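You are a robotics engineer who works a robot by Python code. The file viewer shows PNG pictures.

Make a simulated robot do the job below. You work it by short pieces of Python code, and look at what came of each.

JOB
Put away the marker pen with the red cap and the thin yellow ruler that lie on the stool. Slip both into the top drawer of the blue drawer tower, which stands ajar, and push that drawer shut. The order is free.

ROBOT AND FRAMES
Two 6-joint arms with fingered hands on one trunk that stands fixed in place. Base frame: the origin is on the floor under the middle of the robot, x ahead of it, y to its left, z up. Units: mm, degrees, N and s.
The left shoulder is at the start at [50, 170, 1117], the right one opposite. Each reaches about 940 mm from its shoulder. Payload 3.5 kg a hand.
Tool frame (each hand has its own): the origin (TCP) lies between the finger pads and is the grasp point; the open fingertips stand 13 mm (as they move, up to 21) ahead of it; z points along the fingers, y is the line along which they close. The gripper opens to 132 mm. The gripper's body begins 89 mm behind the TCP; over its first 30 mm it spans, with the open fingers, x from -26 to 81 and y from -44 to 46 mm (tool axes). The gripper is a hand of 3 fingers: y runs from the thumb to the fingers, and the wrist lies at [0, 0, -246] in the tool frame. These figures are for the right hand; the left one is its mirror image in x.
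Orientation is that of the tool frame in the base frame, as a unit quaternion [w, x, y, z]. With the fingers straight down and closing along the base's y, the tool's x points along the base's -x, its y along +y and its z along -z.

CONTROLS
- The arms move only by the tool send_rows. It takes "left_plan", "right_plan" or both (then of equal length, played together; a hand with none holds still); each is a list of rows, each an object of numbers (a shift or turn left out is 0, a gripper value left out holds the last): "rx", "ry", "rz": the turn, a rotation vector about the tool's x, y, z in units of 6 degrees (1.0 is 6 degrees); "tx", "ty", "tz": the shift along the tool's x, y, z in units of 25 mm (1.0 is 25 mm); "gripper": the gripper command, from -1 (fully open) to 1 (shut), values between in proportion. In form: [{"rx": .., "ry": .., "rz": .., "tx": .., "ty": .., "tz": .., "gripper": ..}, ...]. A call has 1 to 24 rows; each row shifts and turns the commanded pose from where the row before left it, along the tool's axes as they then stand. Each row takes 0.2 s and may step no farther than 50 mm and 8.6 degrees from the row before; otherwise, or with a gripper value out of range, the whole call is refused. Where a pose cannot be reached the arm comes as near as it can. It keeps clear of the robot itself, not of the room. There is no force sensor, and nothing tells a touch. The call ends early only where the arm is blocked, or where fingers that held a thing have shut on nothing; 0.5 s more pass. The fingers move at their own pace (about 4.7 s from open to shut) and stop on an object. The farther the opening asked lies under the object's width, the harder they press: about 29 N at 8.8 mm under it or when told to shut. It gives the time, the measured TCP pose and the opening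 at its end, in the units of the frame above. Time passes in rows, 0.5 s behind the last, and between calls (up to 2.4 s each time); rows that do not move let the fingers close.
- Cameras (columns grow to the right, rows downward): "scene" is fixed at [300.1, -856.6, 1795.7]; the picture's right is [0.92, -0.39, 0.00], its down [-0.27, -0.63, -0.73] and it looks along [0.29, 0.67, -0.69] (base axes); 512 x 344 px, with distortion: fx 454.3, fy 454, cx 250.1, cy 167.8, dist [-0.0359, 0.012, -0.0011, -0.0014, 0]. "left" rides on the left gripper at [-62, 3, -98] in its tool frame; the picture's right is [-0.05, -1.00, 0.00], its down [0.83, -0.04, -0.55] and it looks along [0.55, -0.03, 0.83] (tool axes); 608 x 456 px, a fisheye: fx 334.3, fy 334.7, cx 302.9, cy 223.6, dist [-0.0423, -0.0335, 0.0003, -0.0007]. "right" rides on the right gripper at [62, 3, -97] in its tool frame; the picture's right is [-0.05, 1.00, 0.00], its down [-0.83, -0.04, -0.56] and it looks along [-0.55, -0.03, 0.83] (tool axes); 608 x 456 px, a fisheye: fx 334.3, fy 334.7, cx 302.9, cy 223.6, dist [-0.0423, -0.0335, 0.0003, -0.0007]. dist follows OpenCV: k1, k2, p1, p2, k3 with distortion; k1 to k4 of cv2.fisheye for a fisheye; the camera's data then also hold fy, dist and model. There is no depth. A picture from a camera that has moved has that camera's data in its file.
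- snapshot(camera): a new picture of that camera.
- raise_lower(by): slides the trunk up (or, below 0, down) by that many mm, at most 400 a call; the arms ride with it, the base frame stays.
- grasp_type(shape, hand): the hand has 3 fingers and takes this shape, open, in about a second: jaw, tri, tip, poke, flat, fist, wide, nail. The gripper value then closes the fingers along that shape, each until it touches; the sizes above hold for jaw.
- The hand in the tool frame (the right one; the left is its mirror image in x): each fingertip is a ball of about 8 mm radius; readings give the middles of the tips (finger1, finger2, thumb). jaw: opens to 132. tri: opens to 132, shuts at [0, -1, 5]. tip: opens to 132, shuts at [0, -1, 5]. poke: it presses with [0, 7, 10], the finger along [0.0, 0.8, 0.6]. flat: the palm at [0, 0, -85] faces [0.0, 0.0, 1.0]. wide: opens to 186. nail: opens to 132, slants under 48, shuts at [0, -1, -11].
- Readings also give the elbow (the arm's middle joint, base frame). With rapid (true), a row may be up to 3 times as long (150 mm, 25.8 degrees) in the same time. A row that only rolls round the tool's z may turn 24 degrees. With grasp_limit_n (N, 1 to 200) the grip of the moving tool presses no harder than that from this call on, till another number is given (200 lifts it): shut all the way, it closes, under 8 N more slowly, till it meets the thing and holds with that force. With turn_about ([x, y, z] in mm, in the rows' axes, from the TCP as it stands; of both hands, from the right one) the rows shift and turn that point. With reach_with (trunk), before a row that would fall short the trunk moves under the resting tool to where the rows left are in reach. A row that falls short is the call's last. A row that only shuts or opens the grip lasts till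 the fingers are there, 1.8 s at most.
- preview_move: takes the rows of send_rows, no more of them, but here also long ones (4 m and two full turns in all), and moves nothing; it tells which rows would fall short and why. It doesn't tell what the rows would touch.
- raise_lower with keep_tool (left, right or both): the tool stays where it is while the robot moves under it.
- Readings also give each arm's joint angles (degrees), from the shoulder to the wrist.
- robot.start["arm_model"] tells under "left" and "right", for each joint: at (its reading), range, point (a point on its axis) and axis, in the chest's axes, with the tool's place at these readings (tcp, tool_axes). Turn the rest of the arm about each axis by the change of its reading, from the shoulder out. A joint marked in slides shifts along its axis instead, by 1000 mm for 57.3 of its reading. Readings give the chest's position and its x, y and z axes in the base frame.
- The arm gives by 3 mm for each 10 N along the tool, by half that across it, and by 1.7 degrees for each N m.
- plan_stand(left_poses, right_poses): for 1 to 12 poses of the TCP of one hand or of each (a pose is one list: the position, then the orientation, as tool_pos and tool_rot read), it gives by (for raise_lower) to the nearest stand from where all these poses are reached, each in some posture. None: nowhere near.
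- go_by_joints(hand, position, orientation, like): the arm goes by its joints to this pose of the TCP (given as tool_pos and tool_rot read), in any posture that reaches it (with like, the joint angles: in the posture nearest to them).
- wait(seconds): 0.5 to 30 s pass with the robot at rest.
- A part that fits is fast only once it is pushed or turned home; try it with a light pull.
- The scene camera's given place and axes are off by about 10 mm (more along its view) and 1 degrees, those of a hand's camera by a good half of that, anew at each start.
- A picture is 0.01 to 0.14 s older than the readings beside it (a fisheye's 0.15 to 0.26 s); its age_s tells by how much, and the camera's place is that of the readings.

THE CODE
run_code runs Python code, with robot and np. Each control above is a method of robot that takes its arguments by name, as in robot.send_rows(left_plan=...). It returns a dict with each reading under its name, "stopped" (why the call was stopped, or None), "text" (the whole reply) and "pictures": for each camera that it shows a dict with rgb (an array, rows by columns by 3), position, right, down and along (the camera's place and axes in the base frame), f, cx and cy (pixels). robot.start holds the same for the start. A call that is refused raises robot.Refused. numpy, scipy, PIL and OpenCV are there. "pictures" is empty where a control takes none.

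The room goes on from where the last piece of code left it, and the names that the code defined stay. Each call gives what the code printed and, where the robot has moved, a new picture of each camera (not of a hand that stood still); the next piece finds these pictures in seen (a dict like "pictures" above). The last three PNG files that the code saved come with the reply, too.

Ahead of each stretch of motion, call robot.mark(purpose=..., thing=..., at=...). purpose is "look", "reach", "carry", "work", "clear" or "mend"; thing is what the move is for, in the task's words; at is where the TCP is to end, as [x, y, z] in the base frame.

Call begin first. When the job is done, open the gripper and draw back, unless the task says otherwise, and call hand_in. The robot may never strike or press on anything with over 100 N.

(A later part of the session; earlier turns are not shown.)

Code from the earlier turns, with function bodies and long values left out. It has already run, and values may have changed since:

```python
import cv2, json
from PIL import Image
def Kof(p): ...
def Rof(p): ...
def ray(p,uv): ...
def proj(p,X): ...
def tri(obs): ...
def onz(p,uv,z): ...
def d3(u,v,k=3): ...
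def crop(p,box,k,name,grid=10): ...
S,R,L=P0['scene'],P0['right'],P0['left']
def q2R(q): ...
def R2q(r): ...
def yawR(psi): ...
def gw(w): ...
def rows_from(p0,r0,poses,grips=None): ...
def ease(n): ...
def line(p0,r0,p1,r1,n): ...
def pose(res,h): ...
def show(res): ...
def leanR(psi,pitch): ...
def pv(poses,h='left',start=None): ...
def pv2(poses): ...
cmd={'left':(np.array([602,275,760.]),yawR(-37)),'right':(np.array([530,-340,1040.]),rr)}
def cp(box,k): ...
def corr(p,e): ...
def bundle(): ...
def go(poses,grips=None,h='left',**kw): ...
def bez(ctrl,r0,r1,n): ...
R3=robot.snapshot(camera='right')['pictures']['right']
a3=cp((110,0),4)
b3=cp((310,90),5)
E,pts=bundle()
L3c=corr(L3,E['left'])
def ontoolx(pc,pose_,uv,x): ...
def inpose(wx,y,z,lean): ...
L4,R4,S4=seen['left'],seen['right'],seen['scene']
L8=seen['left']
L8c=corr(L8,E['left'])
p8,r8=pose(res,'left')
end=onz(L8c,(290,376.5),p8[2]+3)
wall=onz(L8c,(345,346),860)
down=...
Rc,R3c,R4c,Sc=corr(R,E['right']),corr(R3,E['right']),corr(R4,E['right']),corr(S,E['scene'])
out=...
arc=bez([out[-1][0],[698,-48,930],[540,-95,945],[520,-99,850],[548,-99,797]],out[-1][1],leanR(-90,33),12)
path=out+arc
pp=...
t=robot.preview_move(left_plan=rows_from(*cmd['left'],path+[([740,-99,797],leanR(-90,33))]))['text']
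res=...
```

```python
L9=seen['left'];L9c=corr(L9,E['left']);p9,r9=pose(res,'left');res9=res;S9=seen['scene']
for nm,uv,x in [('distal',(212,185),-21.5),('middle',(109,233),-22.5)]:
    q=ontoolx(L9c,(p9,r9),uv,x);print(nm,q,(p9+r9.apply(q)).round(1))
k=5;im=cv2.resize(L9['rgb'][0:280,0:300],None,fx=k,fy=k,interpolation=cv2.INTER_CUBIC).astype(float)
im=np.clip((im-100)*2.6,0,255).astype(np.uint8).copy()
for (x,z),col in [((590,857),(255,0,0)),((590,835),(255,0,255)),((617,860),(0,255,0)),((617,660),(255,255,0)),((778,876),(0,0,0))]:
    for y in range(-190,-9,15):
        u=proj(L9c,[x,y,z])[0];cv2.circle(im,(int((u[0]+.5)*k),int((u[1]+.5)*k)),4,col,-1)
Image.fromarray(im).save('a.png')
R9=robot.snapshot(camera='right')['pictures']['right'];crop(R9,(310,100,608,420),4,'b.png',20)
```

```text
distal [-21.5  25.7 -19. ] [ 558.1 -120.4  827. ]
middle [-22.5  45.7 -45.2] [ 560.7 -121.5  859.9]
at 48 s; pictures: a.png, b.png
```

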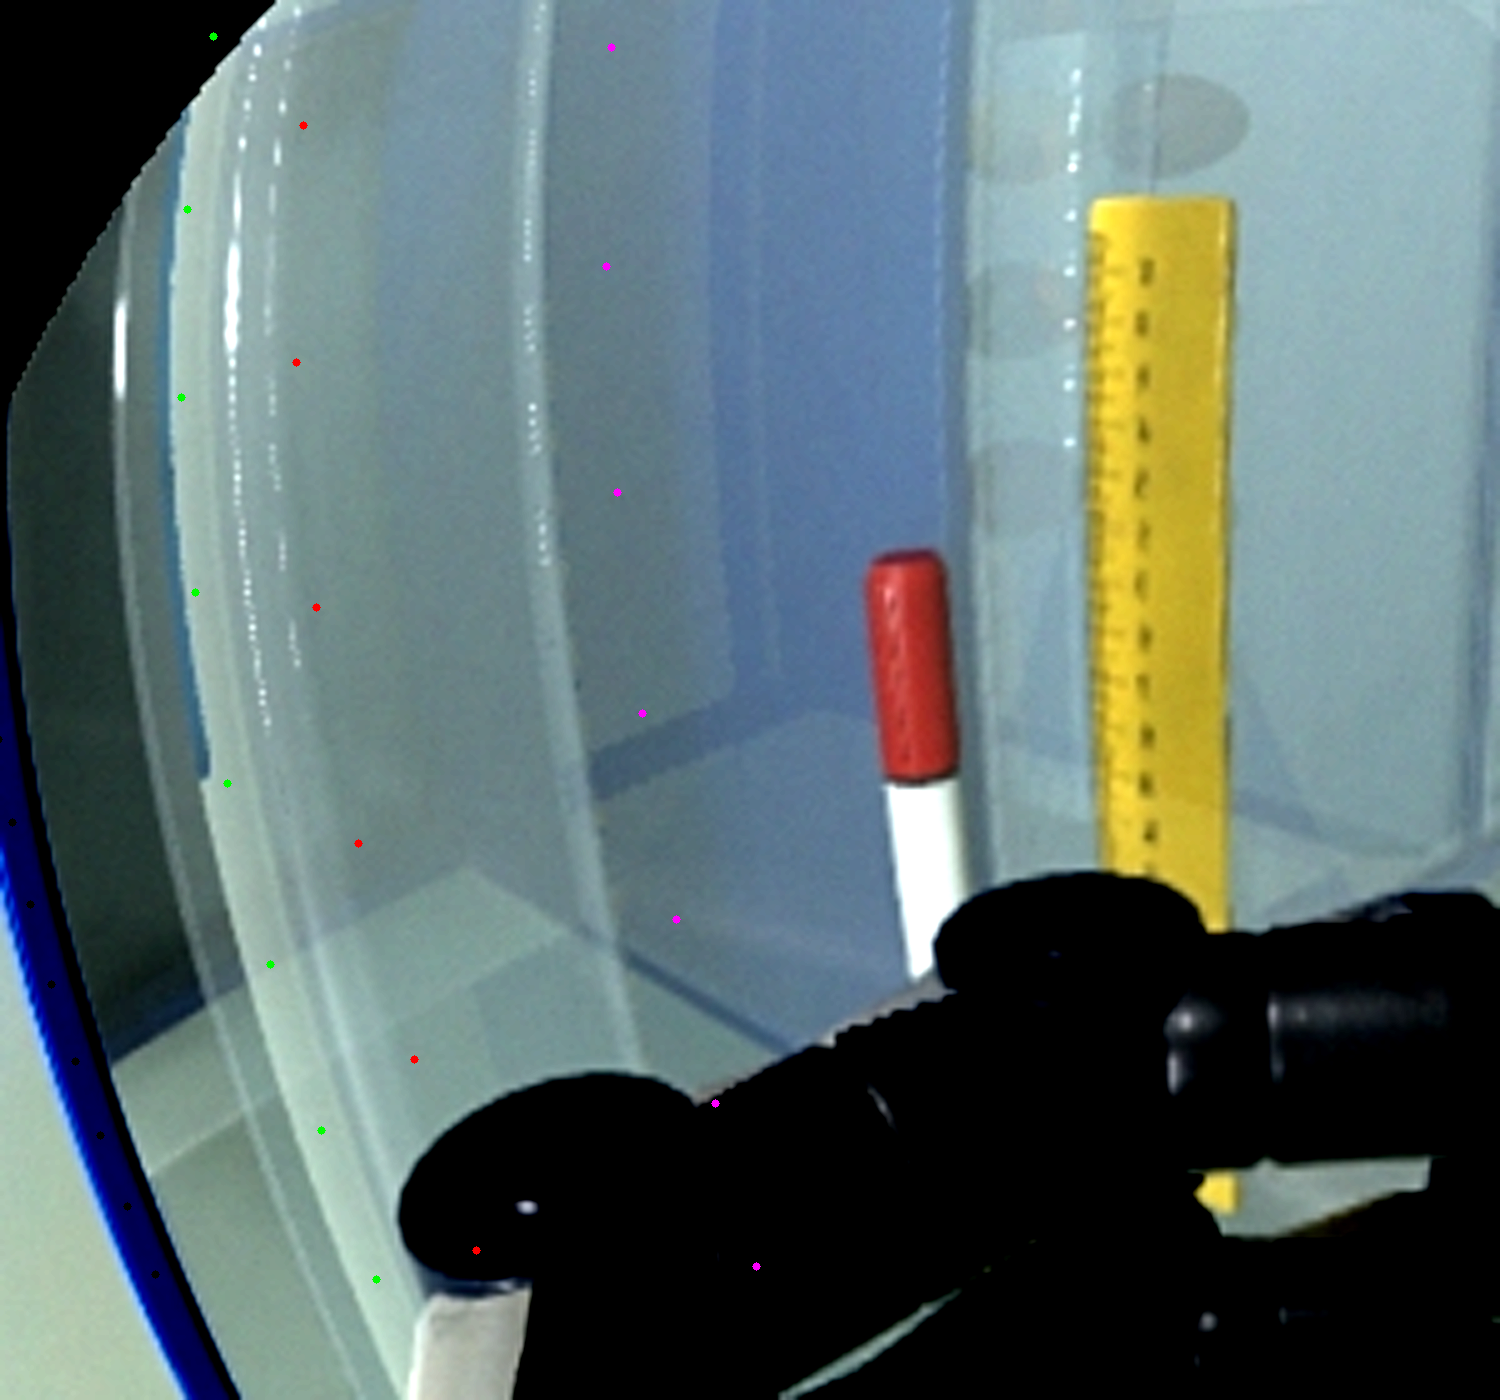

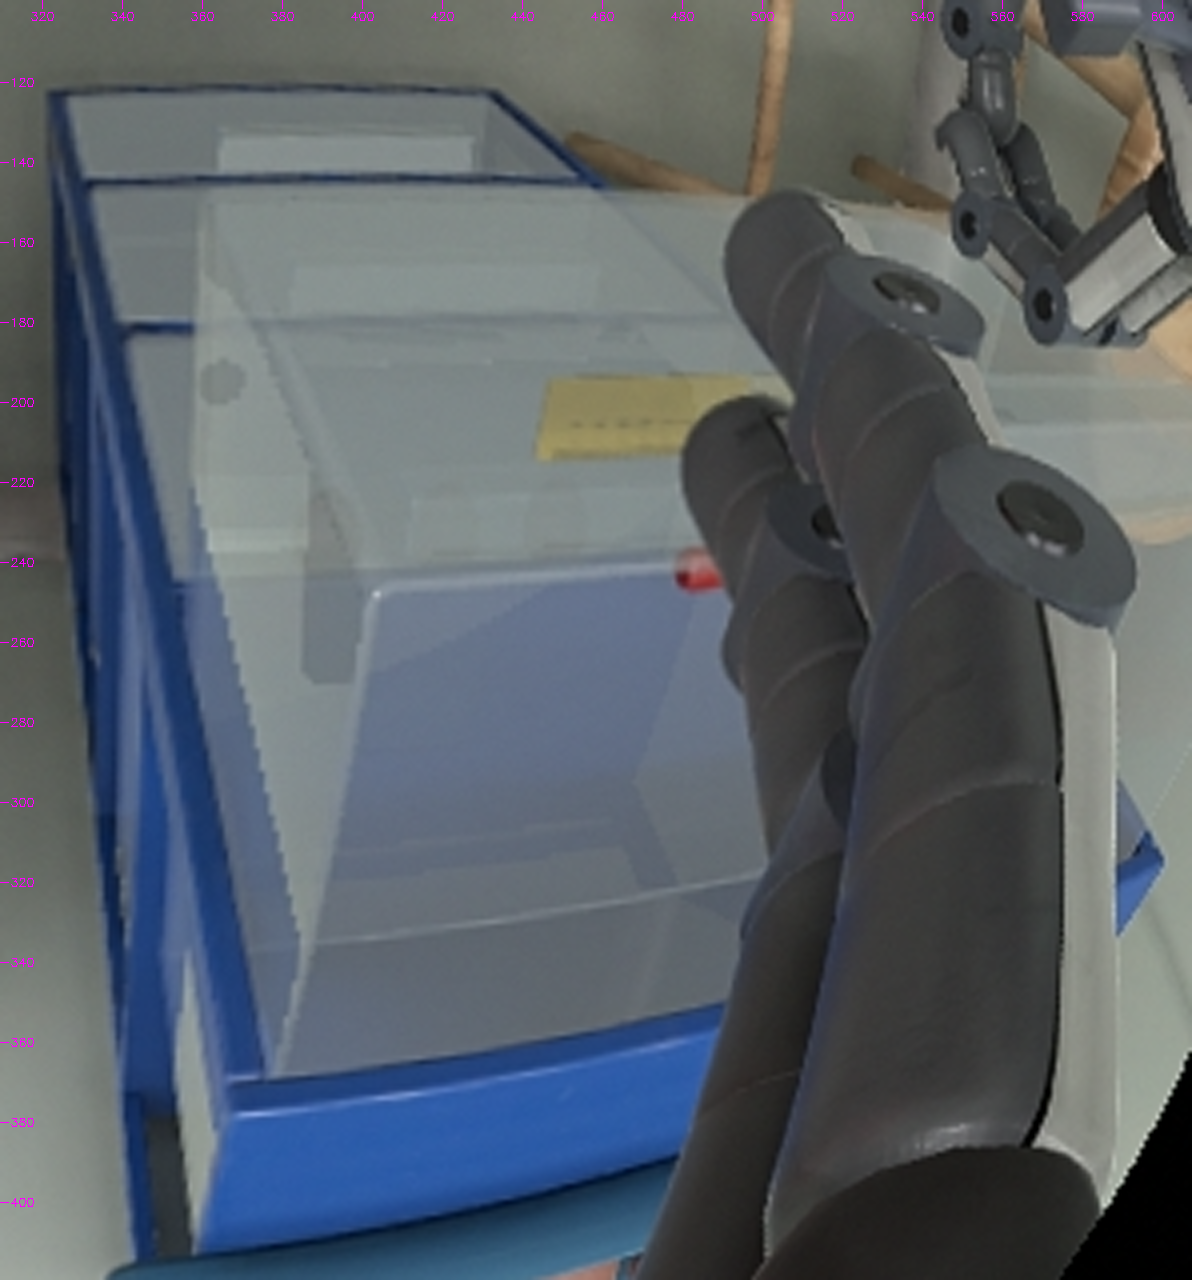

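```python
rp_=leanR(-90,33)
xs=[556,563,569,576,586,599,614,630,646,662,677,691,703,713,720]
robot.mark(purpose='work',thing='top drawer of the blue drawer tower',at=[720,-99,801])
res=go([([x,-99,799 if i==0 else 801],rp_) for i,x in enumerate(xs)])
R10=robot.snapshot(camera='right')['pictures']['right'];crop(R10,(310,100,608,420),4,'b.png',20)
```

```text
stopped None t 51.7
left [717.7 -99.2 802.5] rot [ 26.  -25.9 -87.2] w 0.0 [[-12.0, 2.7, -11.1], [11.9, 1.8, -10.5], [-0.1, -6.1, -13.3]] [-26.8, 88.2, 0.0, 10.2, -16.9, -59.1, 31.9]
right [ 527.7 -341.1  952.4] rot [0.  0.1 0. ] w 132.2 [[11.5, 73.7, 5.0], [-12.1, 73.8, 6.1], [-0.1, -75.5, 4.6]] [19.7, 108.6, 0.0, 6.6, 0.0, -108.6, -109.7]
chest [0.4, 0.3, 1028.6]
meas-cmd [-2.3 -0.2  1.5]
at 52 s; pictures: scene, left, b.png
```

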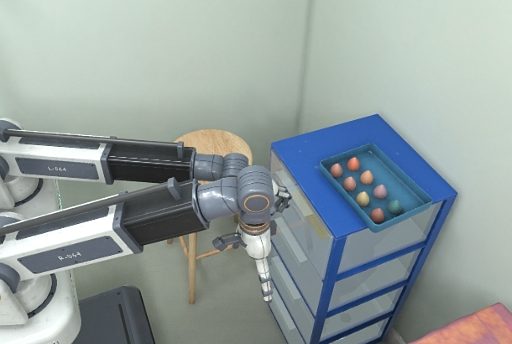

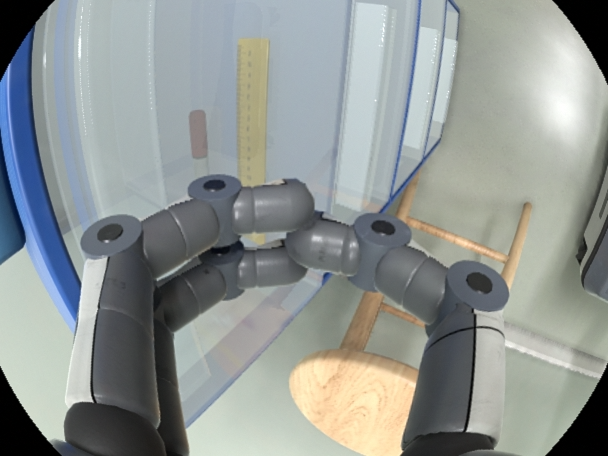

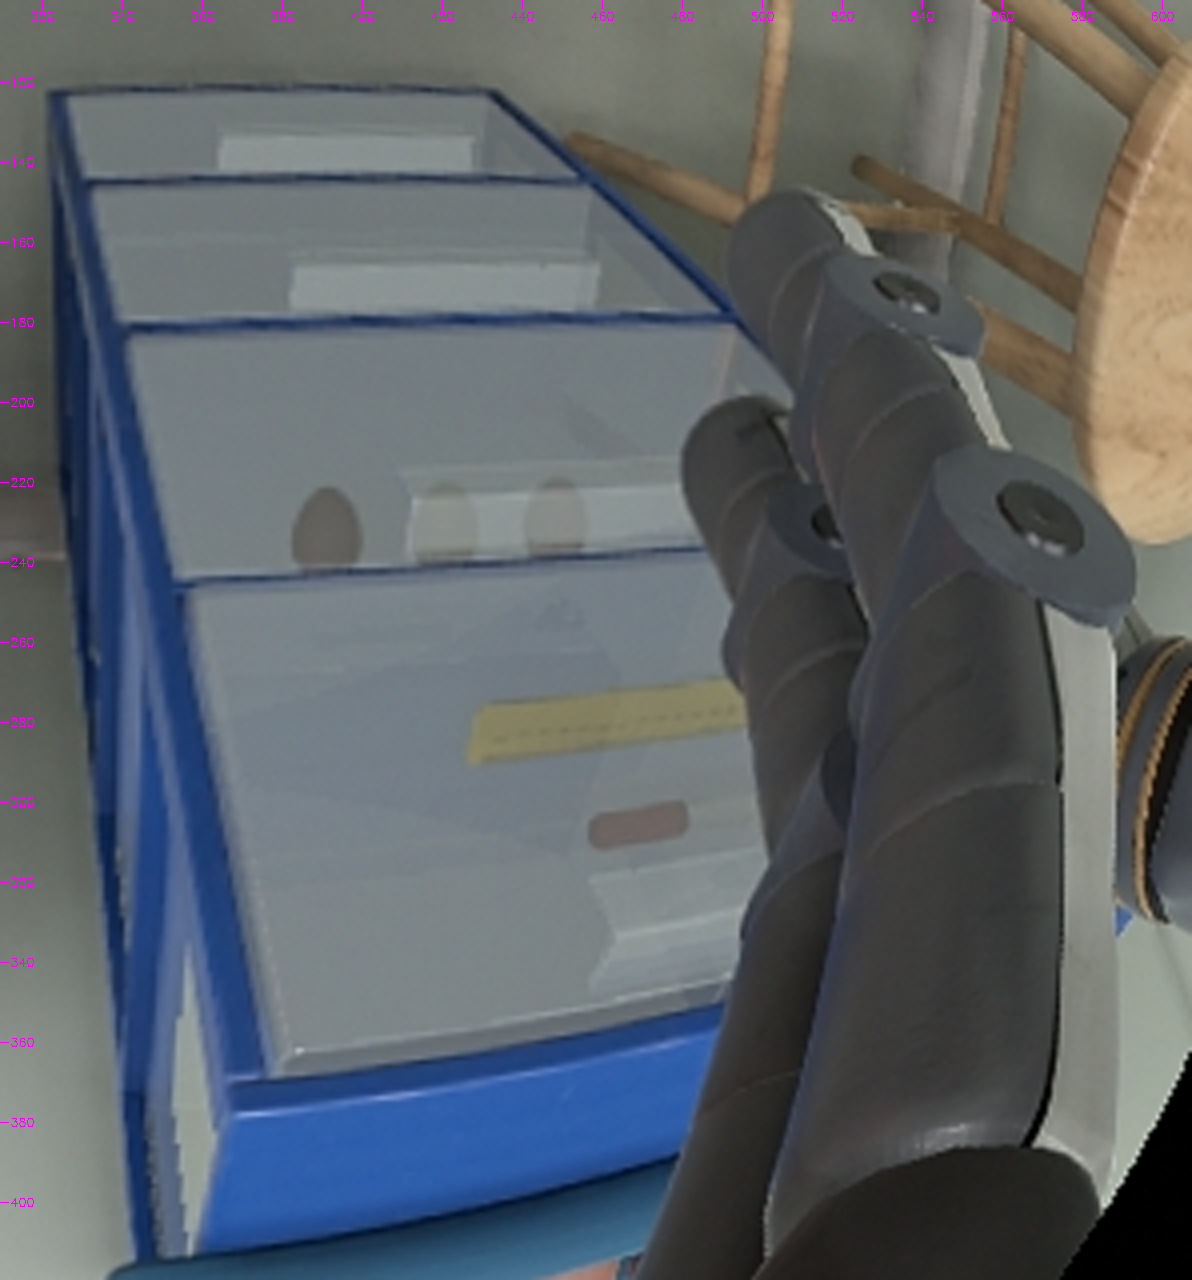

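```python
b9=cp((310,100),4);R10c=corr(R10,E['right']);R9c=corr(R9,E['right'])
def ony(p,uv,y):
    o,d=ray(p,uv);return (o+d*(y-o[1])/d[1]).round(1)
print('before',onz(R9c,b9(372,592),860).round(1),'now',onz(R10c,b9(294,1048),860).round(1),'tower top lower edge',onz(R10c,b9(300,1078),866).round(1),onz(R10c,b9(300,1110),876).round(1))
print('bottom edge',onz(R10c,b9(400,577),660).round(1),'shelf',onz(R10c,b9(400,570),655).round(1), 'before', onz(R9c,b9(400,188),660).round(1))
print('handle top',onz(R10c,b9(615,935),857).round(1),'2nd',onz(R10c,b9(410,492),641).round(1),'3rd',onz(R10c,b9(293,265),425).round(1))
L10=seen['left'];S10=seen['scene']
crop(L10,(0,0,470,280),3,'a.png',20);crop(S10,(250,130,470,344),6,'c.png',20)
```

```text
before [ 620.4 -280.2  860. ] now [ 775.4 -276.9  860. ] tower top lower edge [ 782.1 -275.2  866. ] [ 782.7 -276.5  876. ]
bottom edge [ 773.9 -199.4  660. ] shelf [ 774.4 -197.9  655. ] before [ 618.  -216.8  660. ]
handle top [ 746.6 -189.5  857. ] 2nd [ 748.1 -193.6  641. ] 3rd [ 750.3 -193.8  425. ]
at 52 s; pictures: a.png, c.png
```

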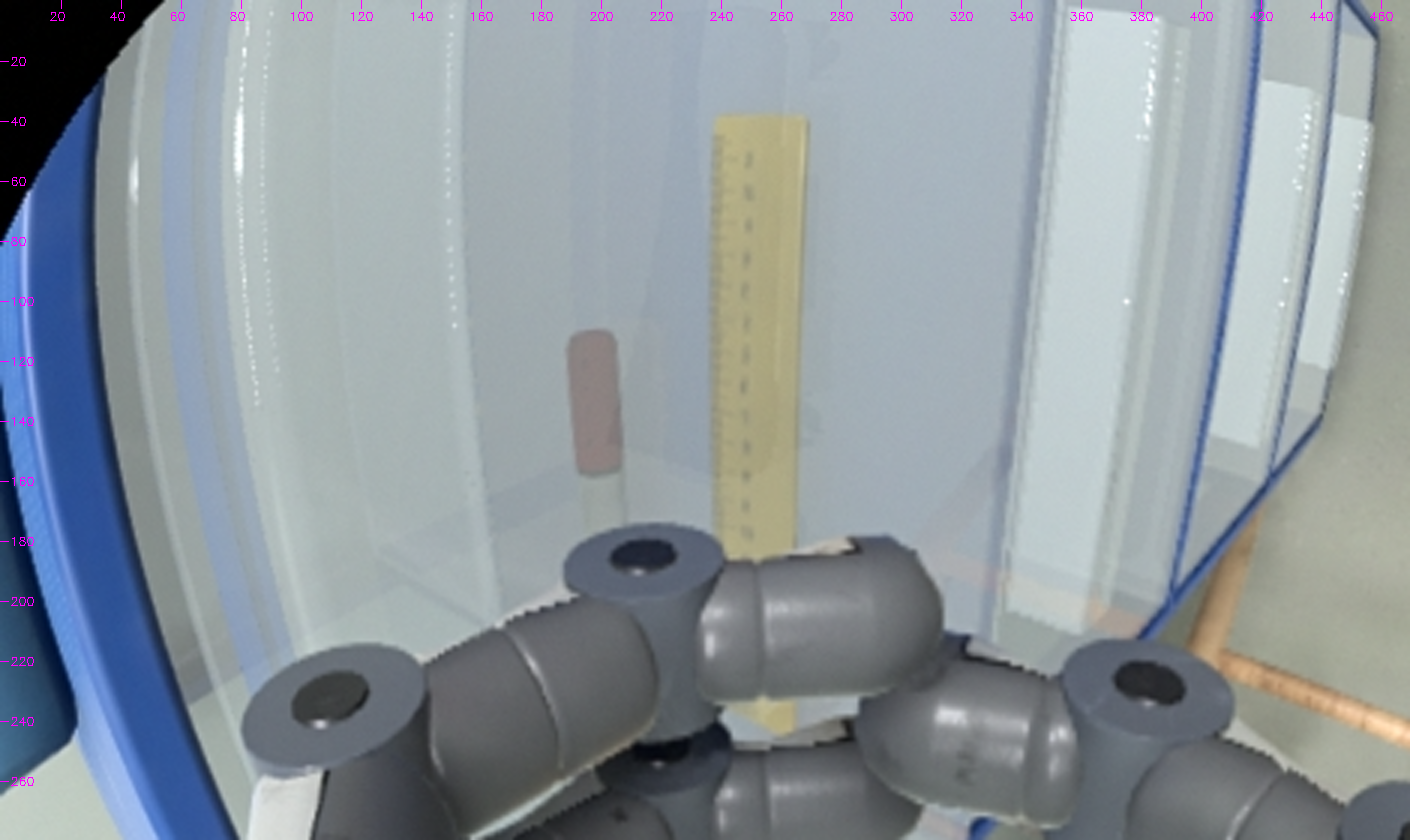

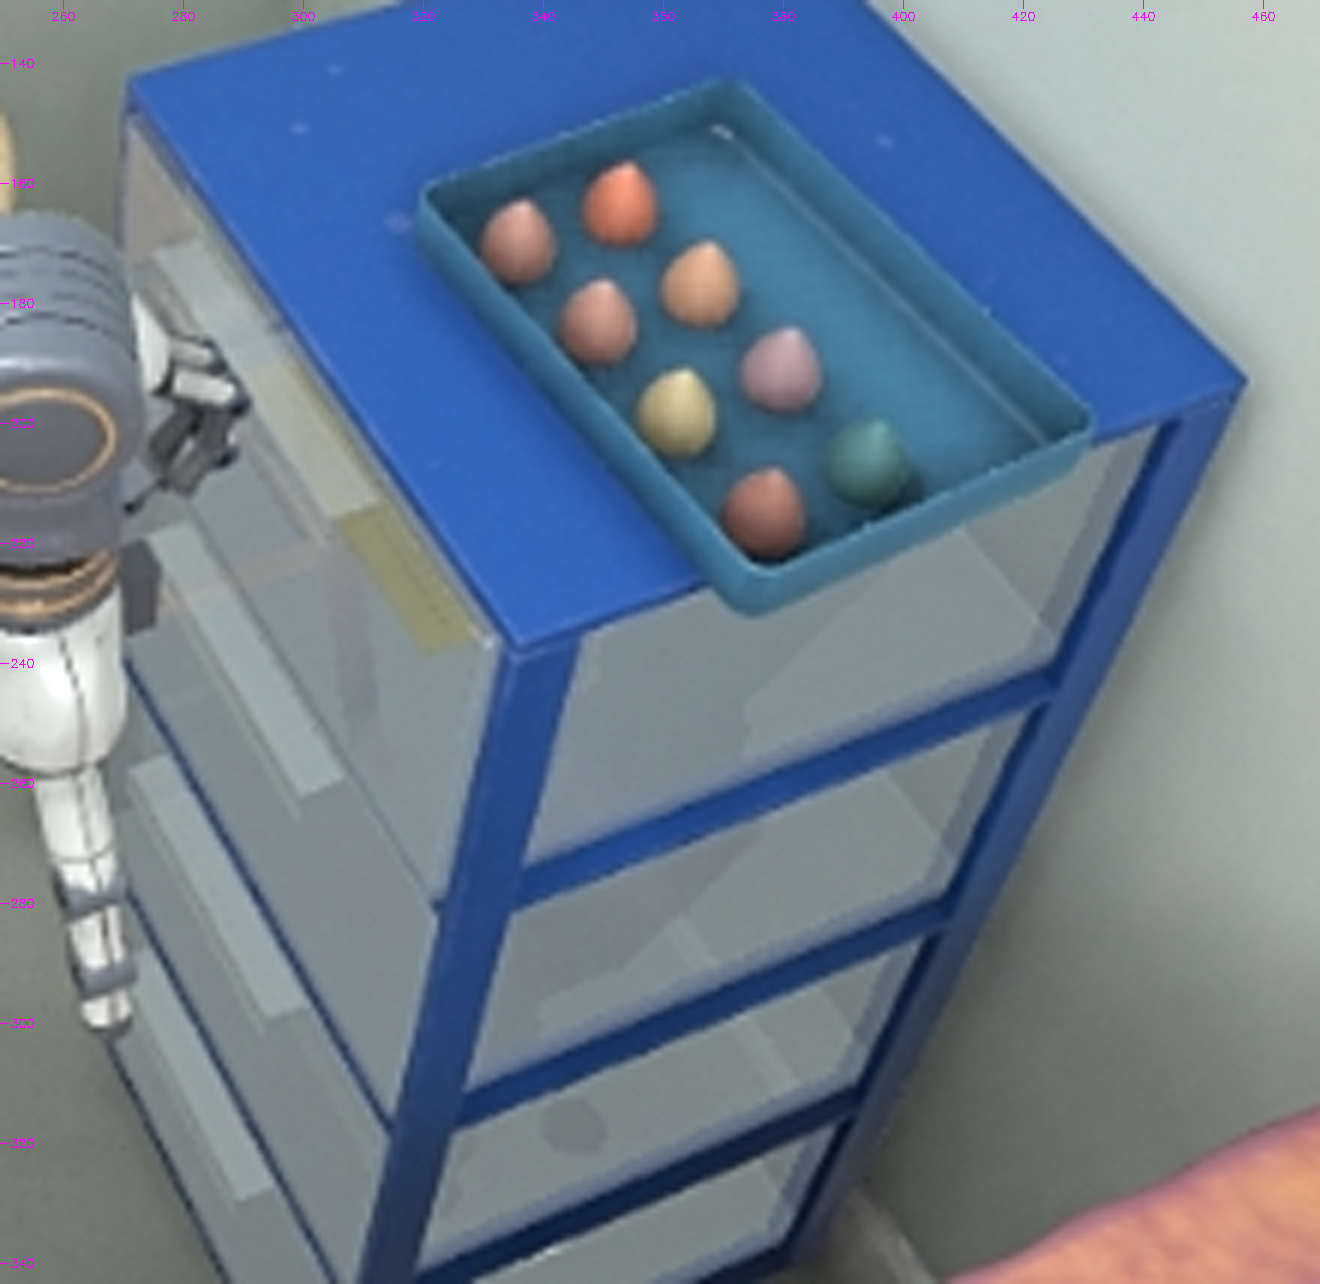

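```python
robot.mark(purpose='work',thing='top drawer of the blue drawer tower',at=[729,-99,801])
res=go([([x,-99,801],rp_) for x in (723.5,726.5,729)])
R11=robot.snapshot(camera='right')['pictures']['right']
crop(R10,(340,200,520,400),6,'a.png',20);crop(R11,(340,200,520,400),6,'b.png',20)
```

```text
stopped None t 53.8
left [725.3 -99.5 802.4] rot [ 26.2 -26.  -87. ] w 0.0 [[-12.0, 2.7, -11.1], [11.9, 1.8, -10.5], [-0.1, -6.1, -13.3]] [-26.5, 88.2, 0.0, 10.5, -16.8, -58.8, 31.6]
right [ 528.9 -341.9  952.9] rot [0.  0.1 0. ] w 132.2 [[11.5, 73.7, 5.0], [-12.1, 73.8, 6.1], [-0.1, -75.5, 4.6]] [19.7, 108.6, 0.0, 6.6, 0.0, -108.6, -109.7]
chest [1.4, -1.2, 1028.0]
meas-cmd [-3.7 -0.5  1.4]
at 54 s; pictures: scene, left, a.png, b.png
```

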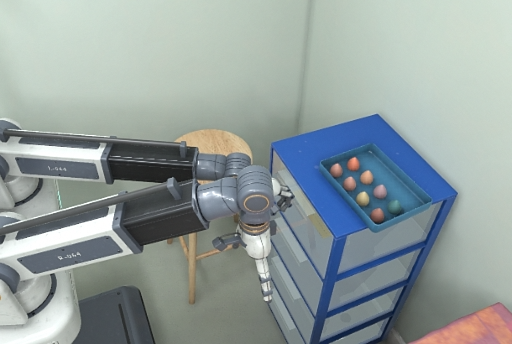

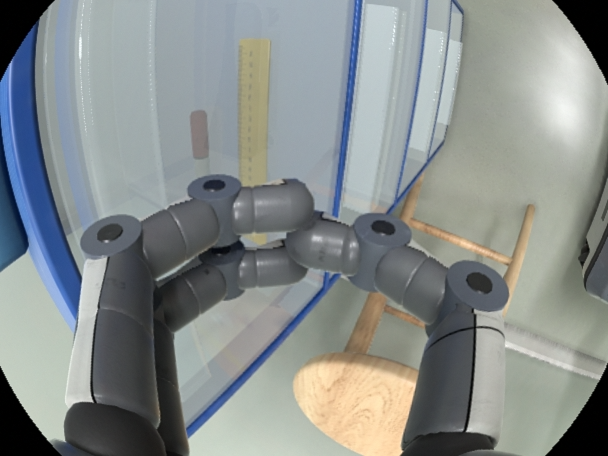

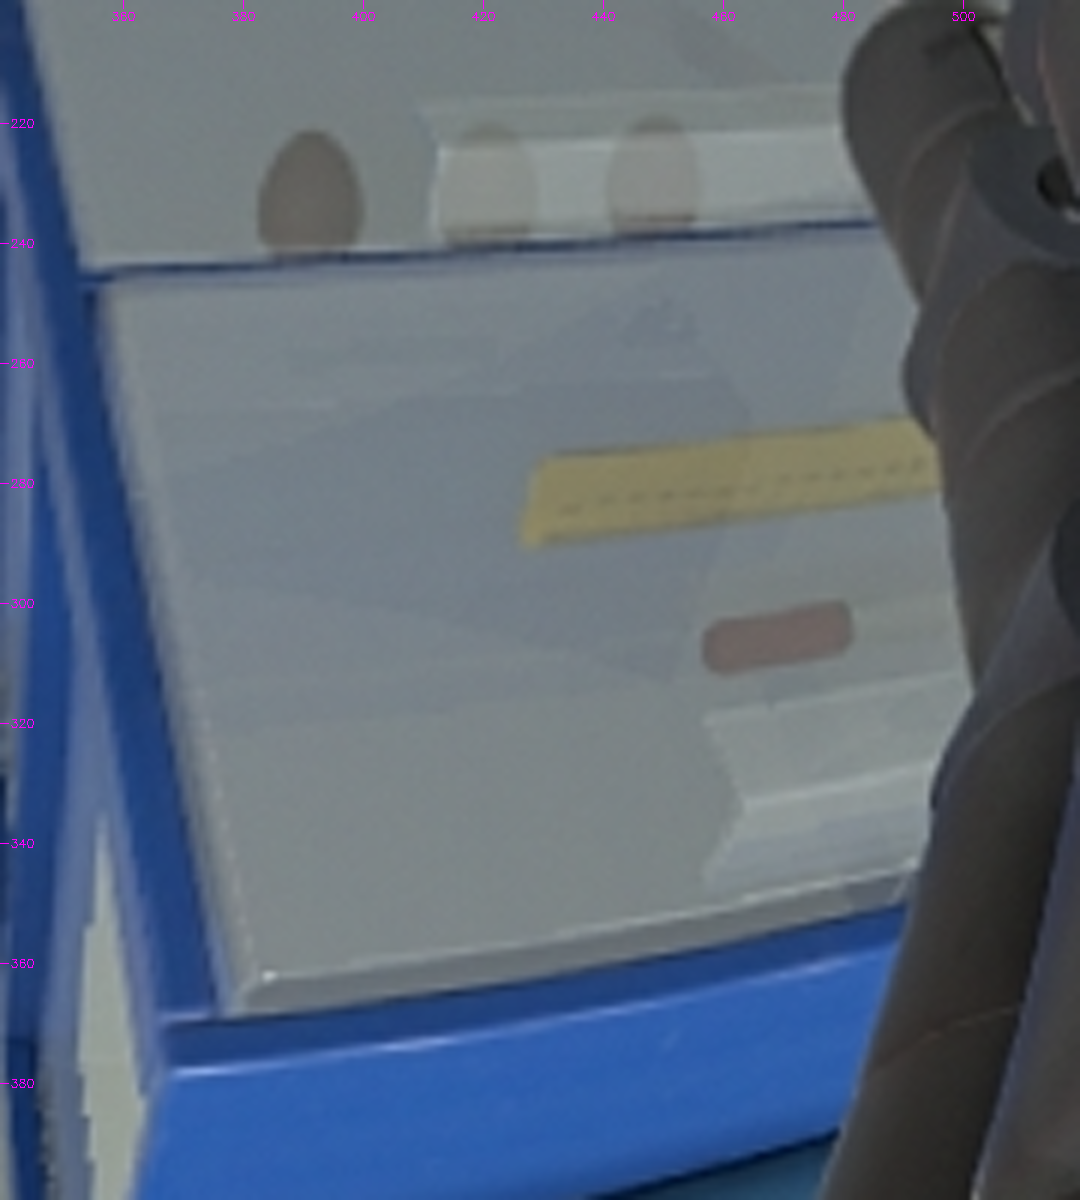

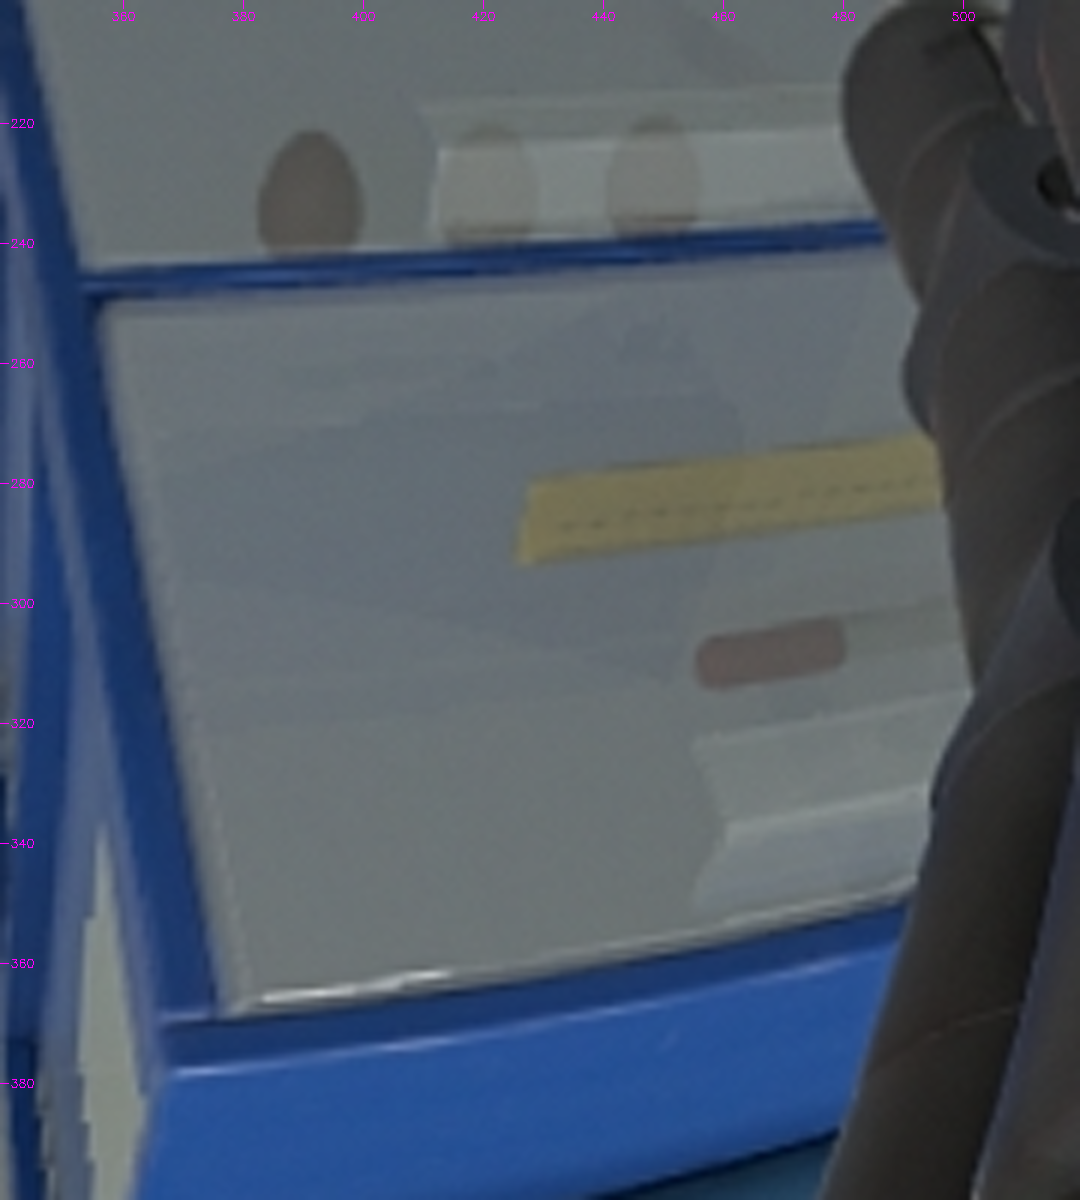

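```python
L11=seen['left'];L11c=corr(L11,E['left']);R11c=corr(R11,E['right'])
def bands(p,pc,y):
    zs=np.arange(700,150,-.25);uv=proj(pc,np.c_[np.full_like(zs,779),np.full_like(zs,y),zs]).astype(np.float32)
    im=p['rgb'].astype(np.float32);bl=(im[...,2]-im[...,0])
    v=cv2.remap(bl,uv[:,:1],uv[:,1:],cv2.INTER_LINEAR).ravel();out=[]
    for z0 in (652,436,220):
        m=abs(zs-z0)<28;base=np.percentile(v[m],20);w=(v[m]-base).clip(0)
        hi=zs[m][w>w.max()/2];out.append((hi.max(),hi.min(),round(float(hi.max()-hi.min()),1)))
    return out
for y in (-250,-230,-210): print('R',y,bands(R11,R11c,y))
print('R before',bands(R10,R10c,-230))
for y in (-180,-150): print('L',y,bands(L11,L11c,y))
crop(seen['scene'],(250,130,470,344),6,'c.png',20)
```

```text
R -250 [(np.float64(659.75), np.float64(647.0), 12.8), (np.float64(443.5), np.float64(427.25), 16.2), (np.float64(230.75), np.float64(208.5), 22.2)]
R -230 [(np.float64(661.5), np.float64(647.25), 14.2), (np.float64(444.0), np.float64(427.0), 17.0), (np.float64(230.5), np.float64(207.75), 22.8)]
R -210 [(np.float64(660.75), np.float64(646.75), 14.0), (np.float64(444.0), np.float64(426.5), 17.5), (np.float64(227.5), np.float64(205.5), 22.0)]
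R before [(np.float64(679.75), np.float64(645.5), 34.2), (np.float64(443.0), np.float64(427.25), 15.8), (np.float64(230.0), np.float64(205.5), 24.5)]
L -180 [(np.float64(659.25), np.float64(646.5), 12.8), (np.float64(442.0), np.float64(422.0), 20.0), (np.float64(226.5), np.float64(192.25), 34.2)]
L -150 [(np.float64(659.75), np.float64(646.75), 13.0), (np.float64(442.25), np.float64(421.5), 20.8), (np.float64(226.0), np.float64(192.25), 33.8)]
at 54 s; pictures: c.png
```

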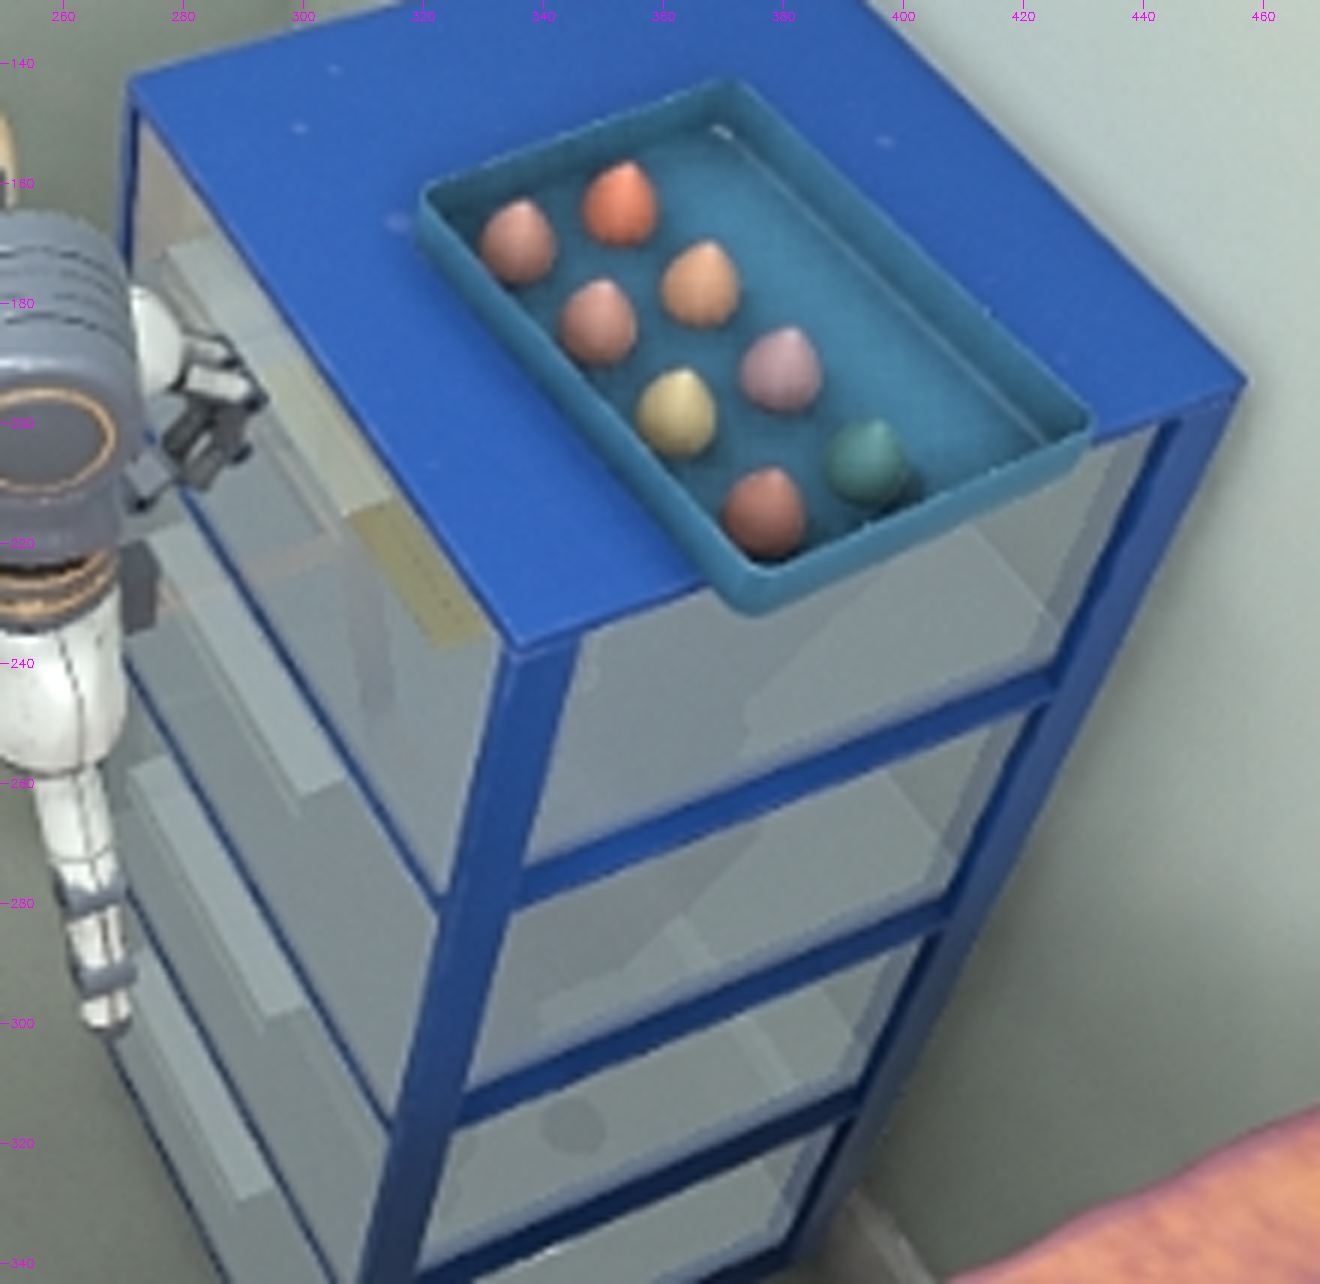

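```python
robot.mark(purpose='clear',thing='top drawer of the blue drawer tower',at=[575,-50,860])
p0,r0=cmd['left']
res=go(bez([p0,[650,-99,801],[575,-50,860]],r0,r0,10),[None,None]+[-1.0]*8)
```

```text
stopped None t 57.2
left [571.3 -50.4 861.1] rot [ 25.9 -25.9 -87.1] w 132.0 [[-11.6, 74.5, 5.2], [11.5, 74.3, 4.7], [0.5, -76.1, 3.9]] [-29.7, 95.1, 0.0, 1.6, -17.2, -66.7, 32.6]
right [ 529.1 -341.8  952.8] rot [0.  0.1 0. ] w 132.2 [[11.5, 73.7, 5.0], [-12.1, 73.8, 6.1], [-0.1, -75.5, 4.6]] [19.7, 108.6, 0.0, 6.6, 0.0, -108.6, -109.7]
chest [1.6, -1.1, 1028.0]
meas-cmd [-3.7 -0.4  1.1]
at 57 s; pictures: scene, left
```

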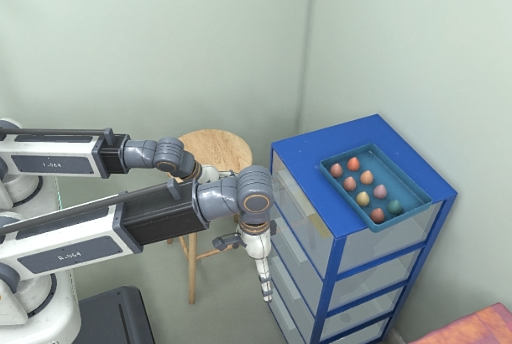

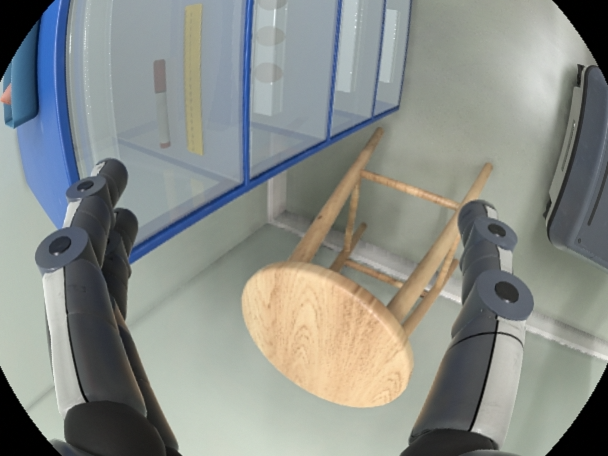

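```python
R12=robot.snapshot(camera='right')['pictures']['right'];R12c=corr(R12,E['right'])
for y in (-250,-230,-210): print('R',y,np.array(bands(R12,R12c,y)).tolist())
L12=seen['left'];L12c=corr(L12,E['left'])
for y in (-120,-60,30): print('L',y,np.array(bands(L12,L12c,y)).tolist())
S12=seen['scene'];S12c=corr(S12,E['scene']);cs=cp((250,130),6)
print('handle corners',[ony(S12c,cs(*q),-191) for q in [(347,513),(306,796),(271,1017),(243,1199)]])
crop(R12,(310,100,540,400),4,'b.png',20);crop(S12,(250,130,470,344),6,'c.png',20)
```

```text
R -250 [[659.75, 647.25, 12.5], [444.25, 427.75, 16.5], [229.5, 206.75, 22.8]]
R -230 [[662.0, 647.5, 14.5], [443.75, 427.5, 16.2], [232.5, 208.75, 23.8]]
R -210 [[661.5, 646.75, 14.8], [443.5, 427.0, 16.5], [230.5, 205.75, 24.8]]
L -120 [[662.0, 649.25, 12.8], [445.0, 429.75, 15.2], [228.5, 208.0, 20.5]]
L -60 [[662.25, 650.0, 12.2], [445.25, 429.75, 15.5], [231.25, 210.0, 21.2]]
L 30 [[662.25, 650.5, 11.8], [445.5, 430.0, 15.5], [231.5, 209.25, 22.2]]
handle corners [array([ 754.5, -191. ,  856.6]), array([ 755.4, -191. ,  632.7]), array([ 754.4, -191. ,  414.3]), array([ 754.1, -191. ,  193.4])]
at 57 s; pictures: b.png, c.png
```

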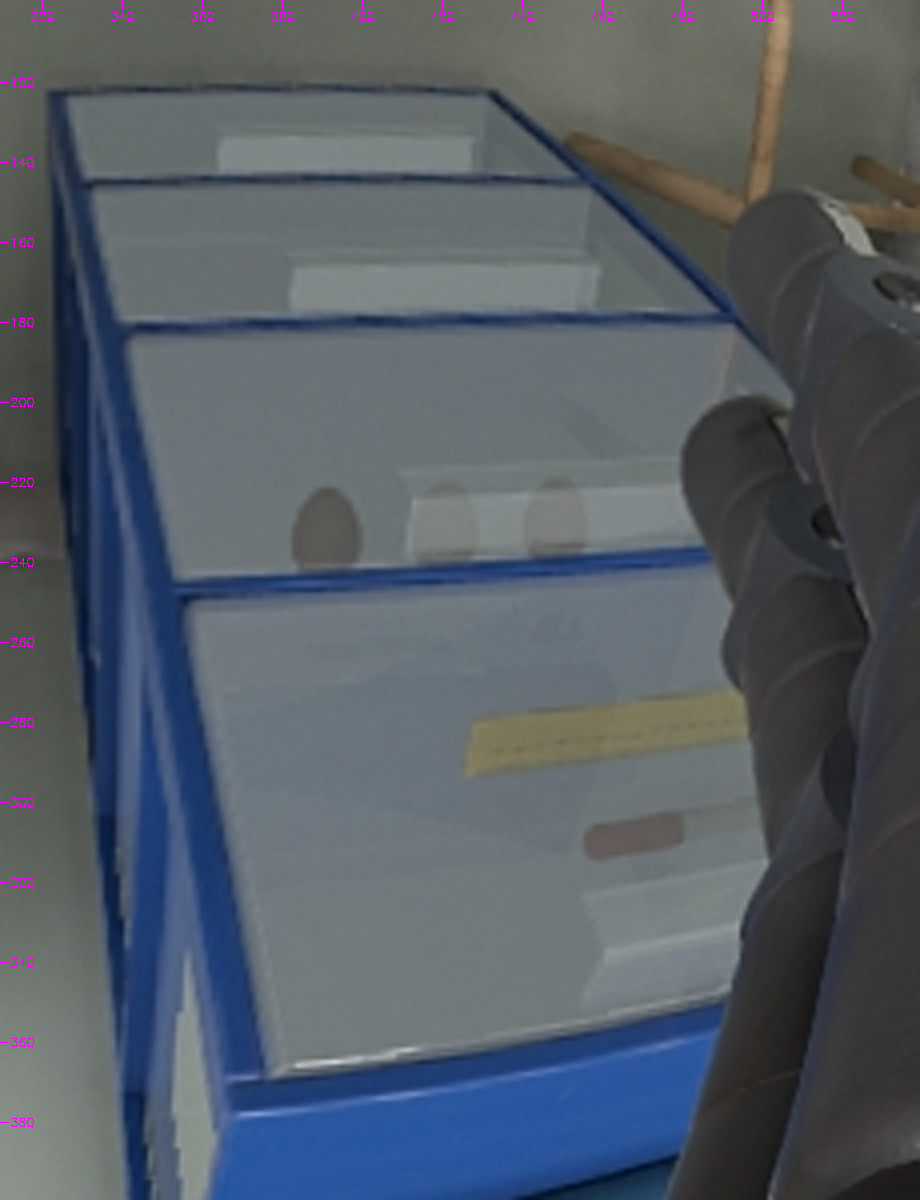

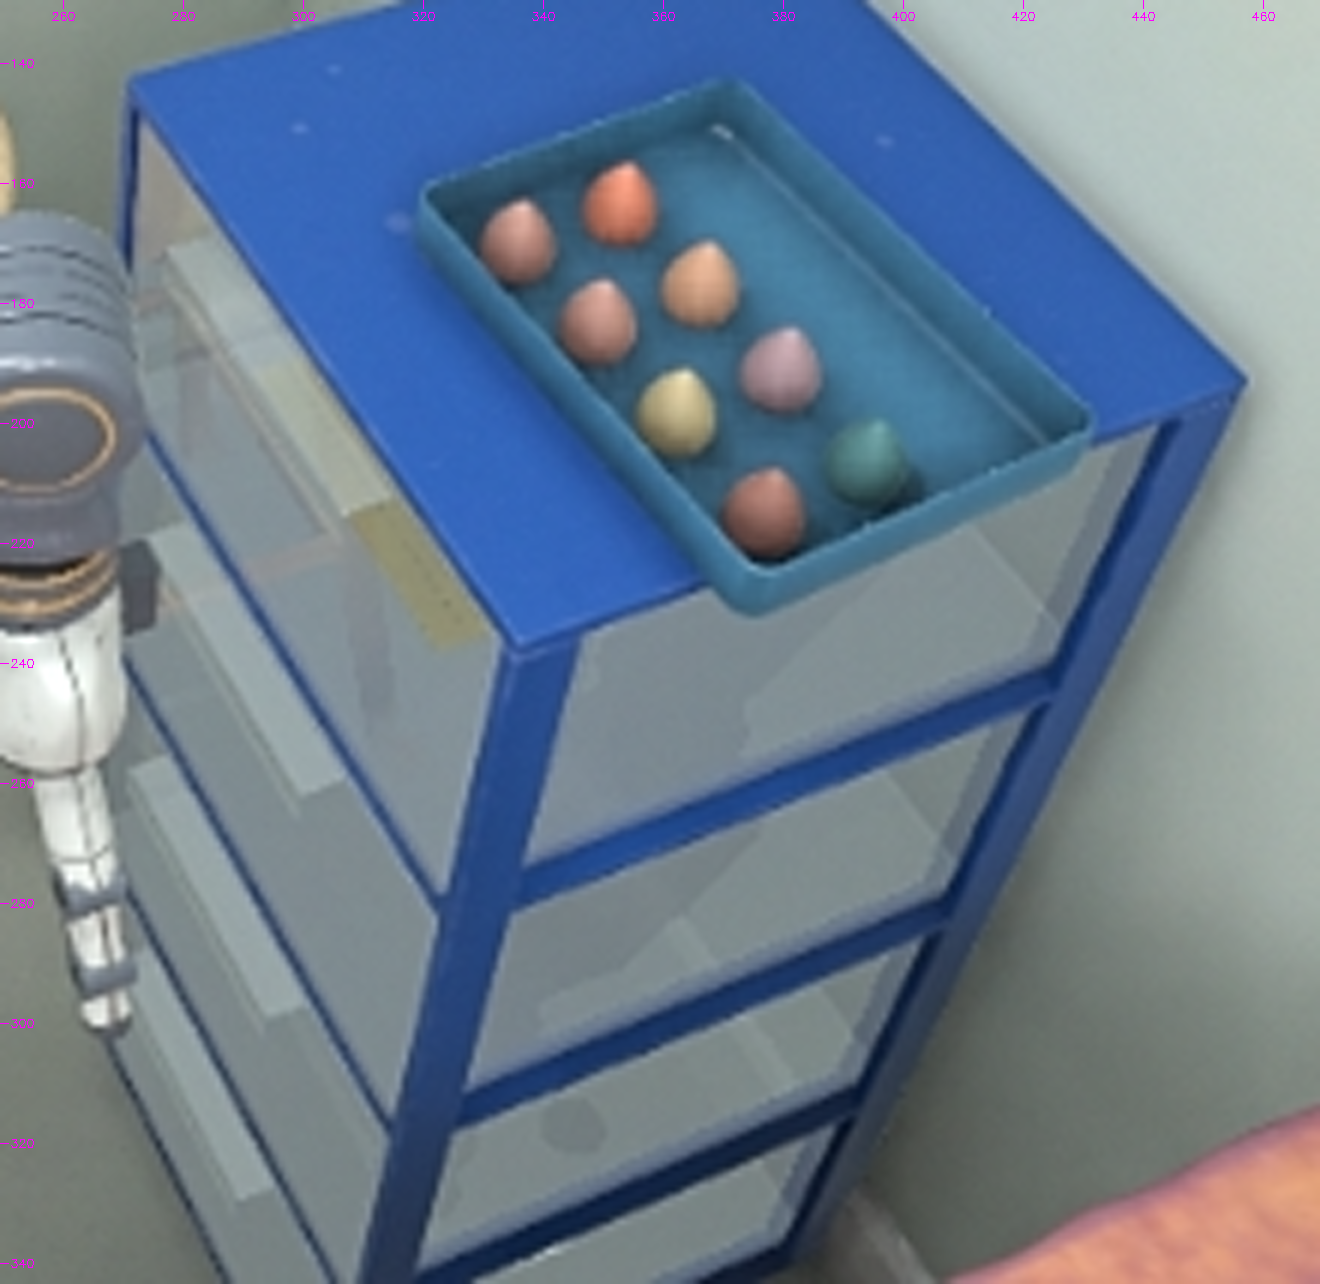

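Request:
hand_in()

```text
Handed in.
```

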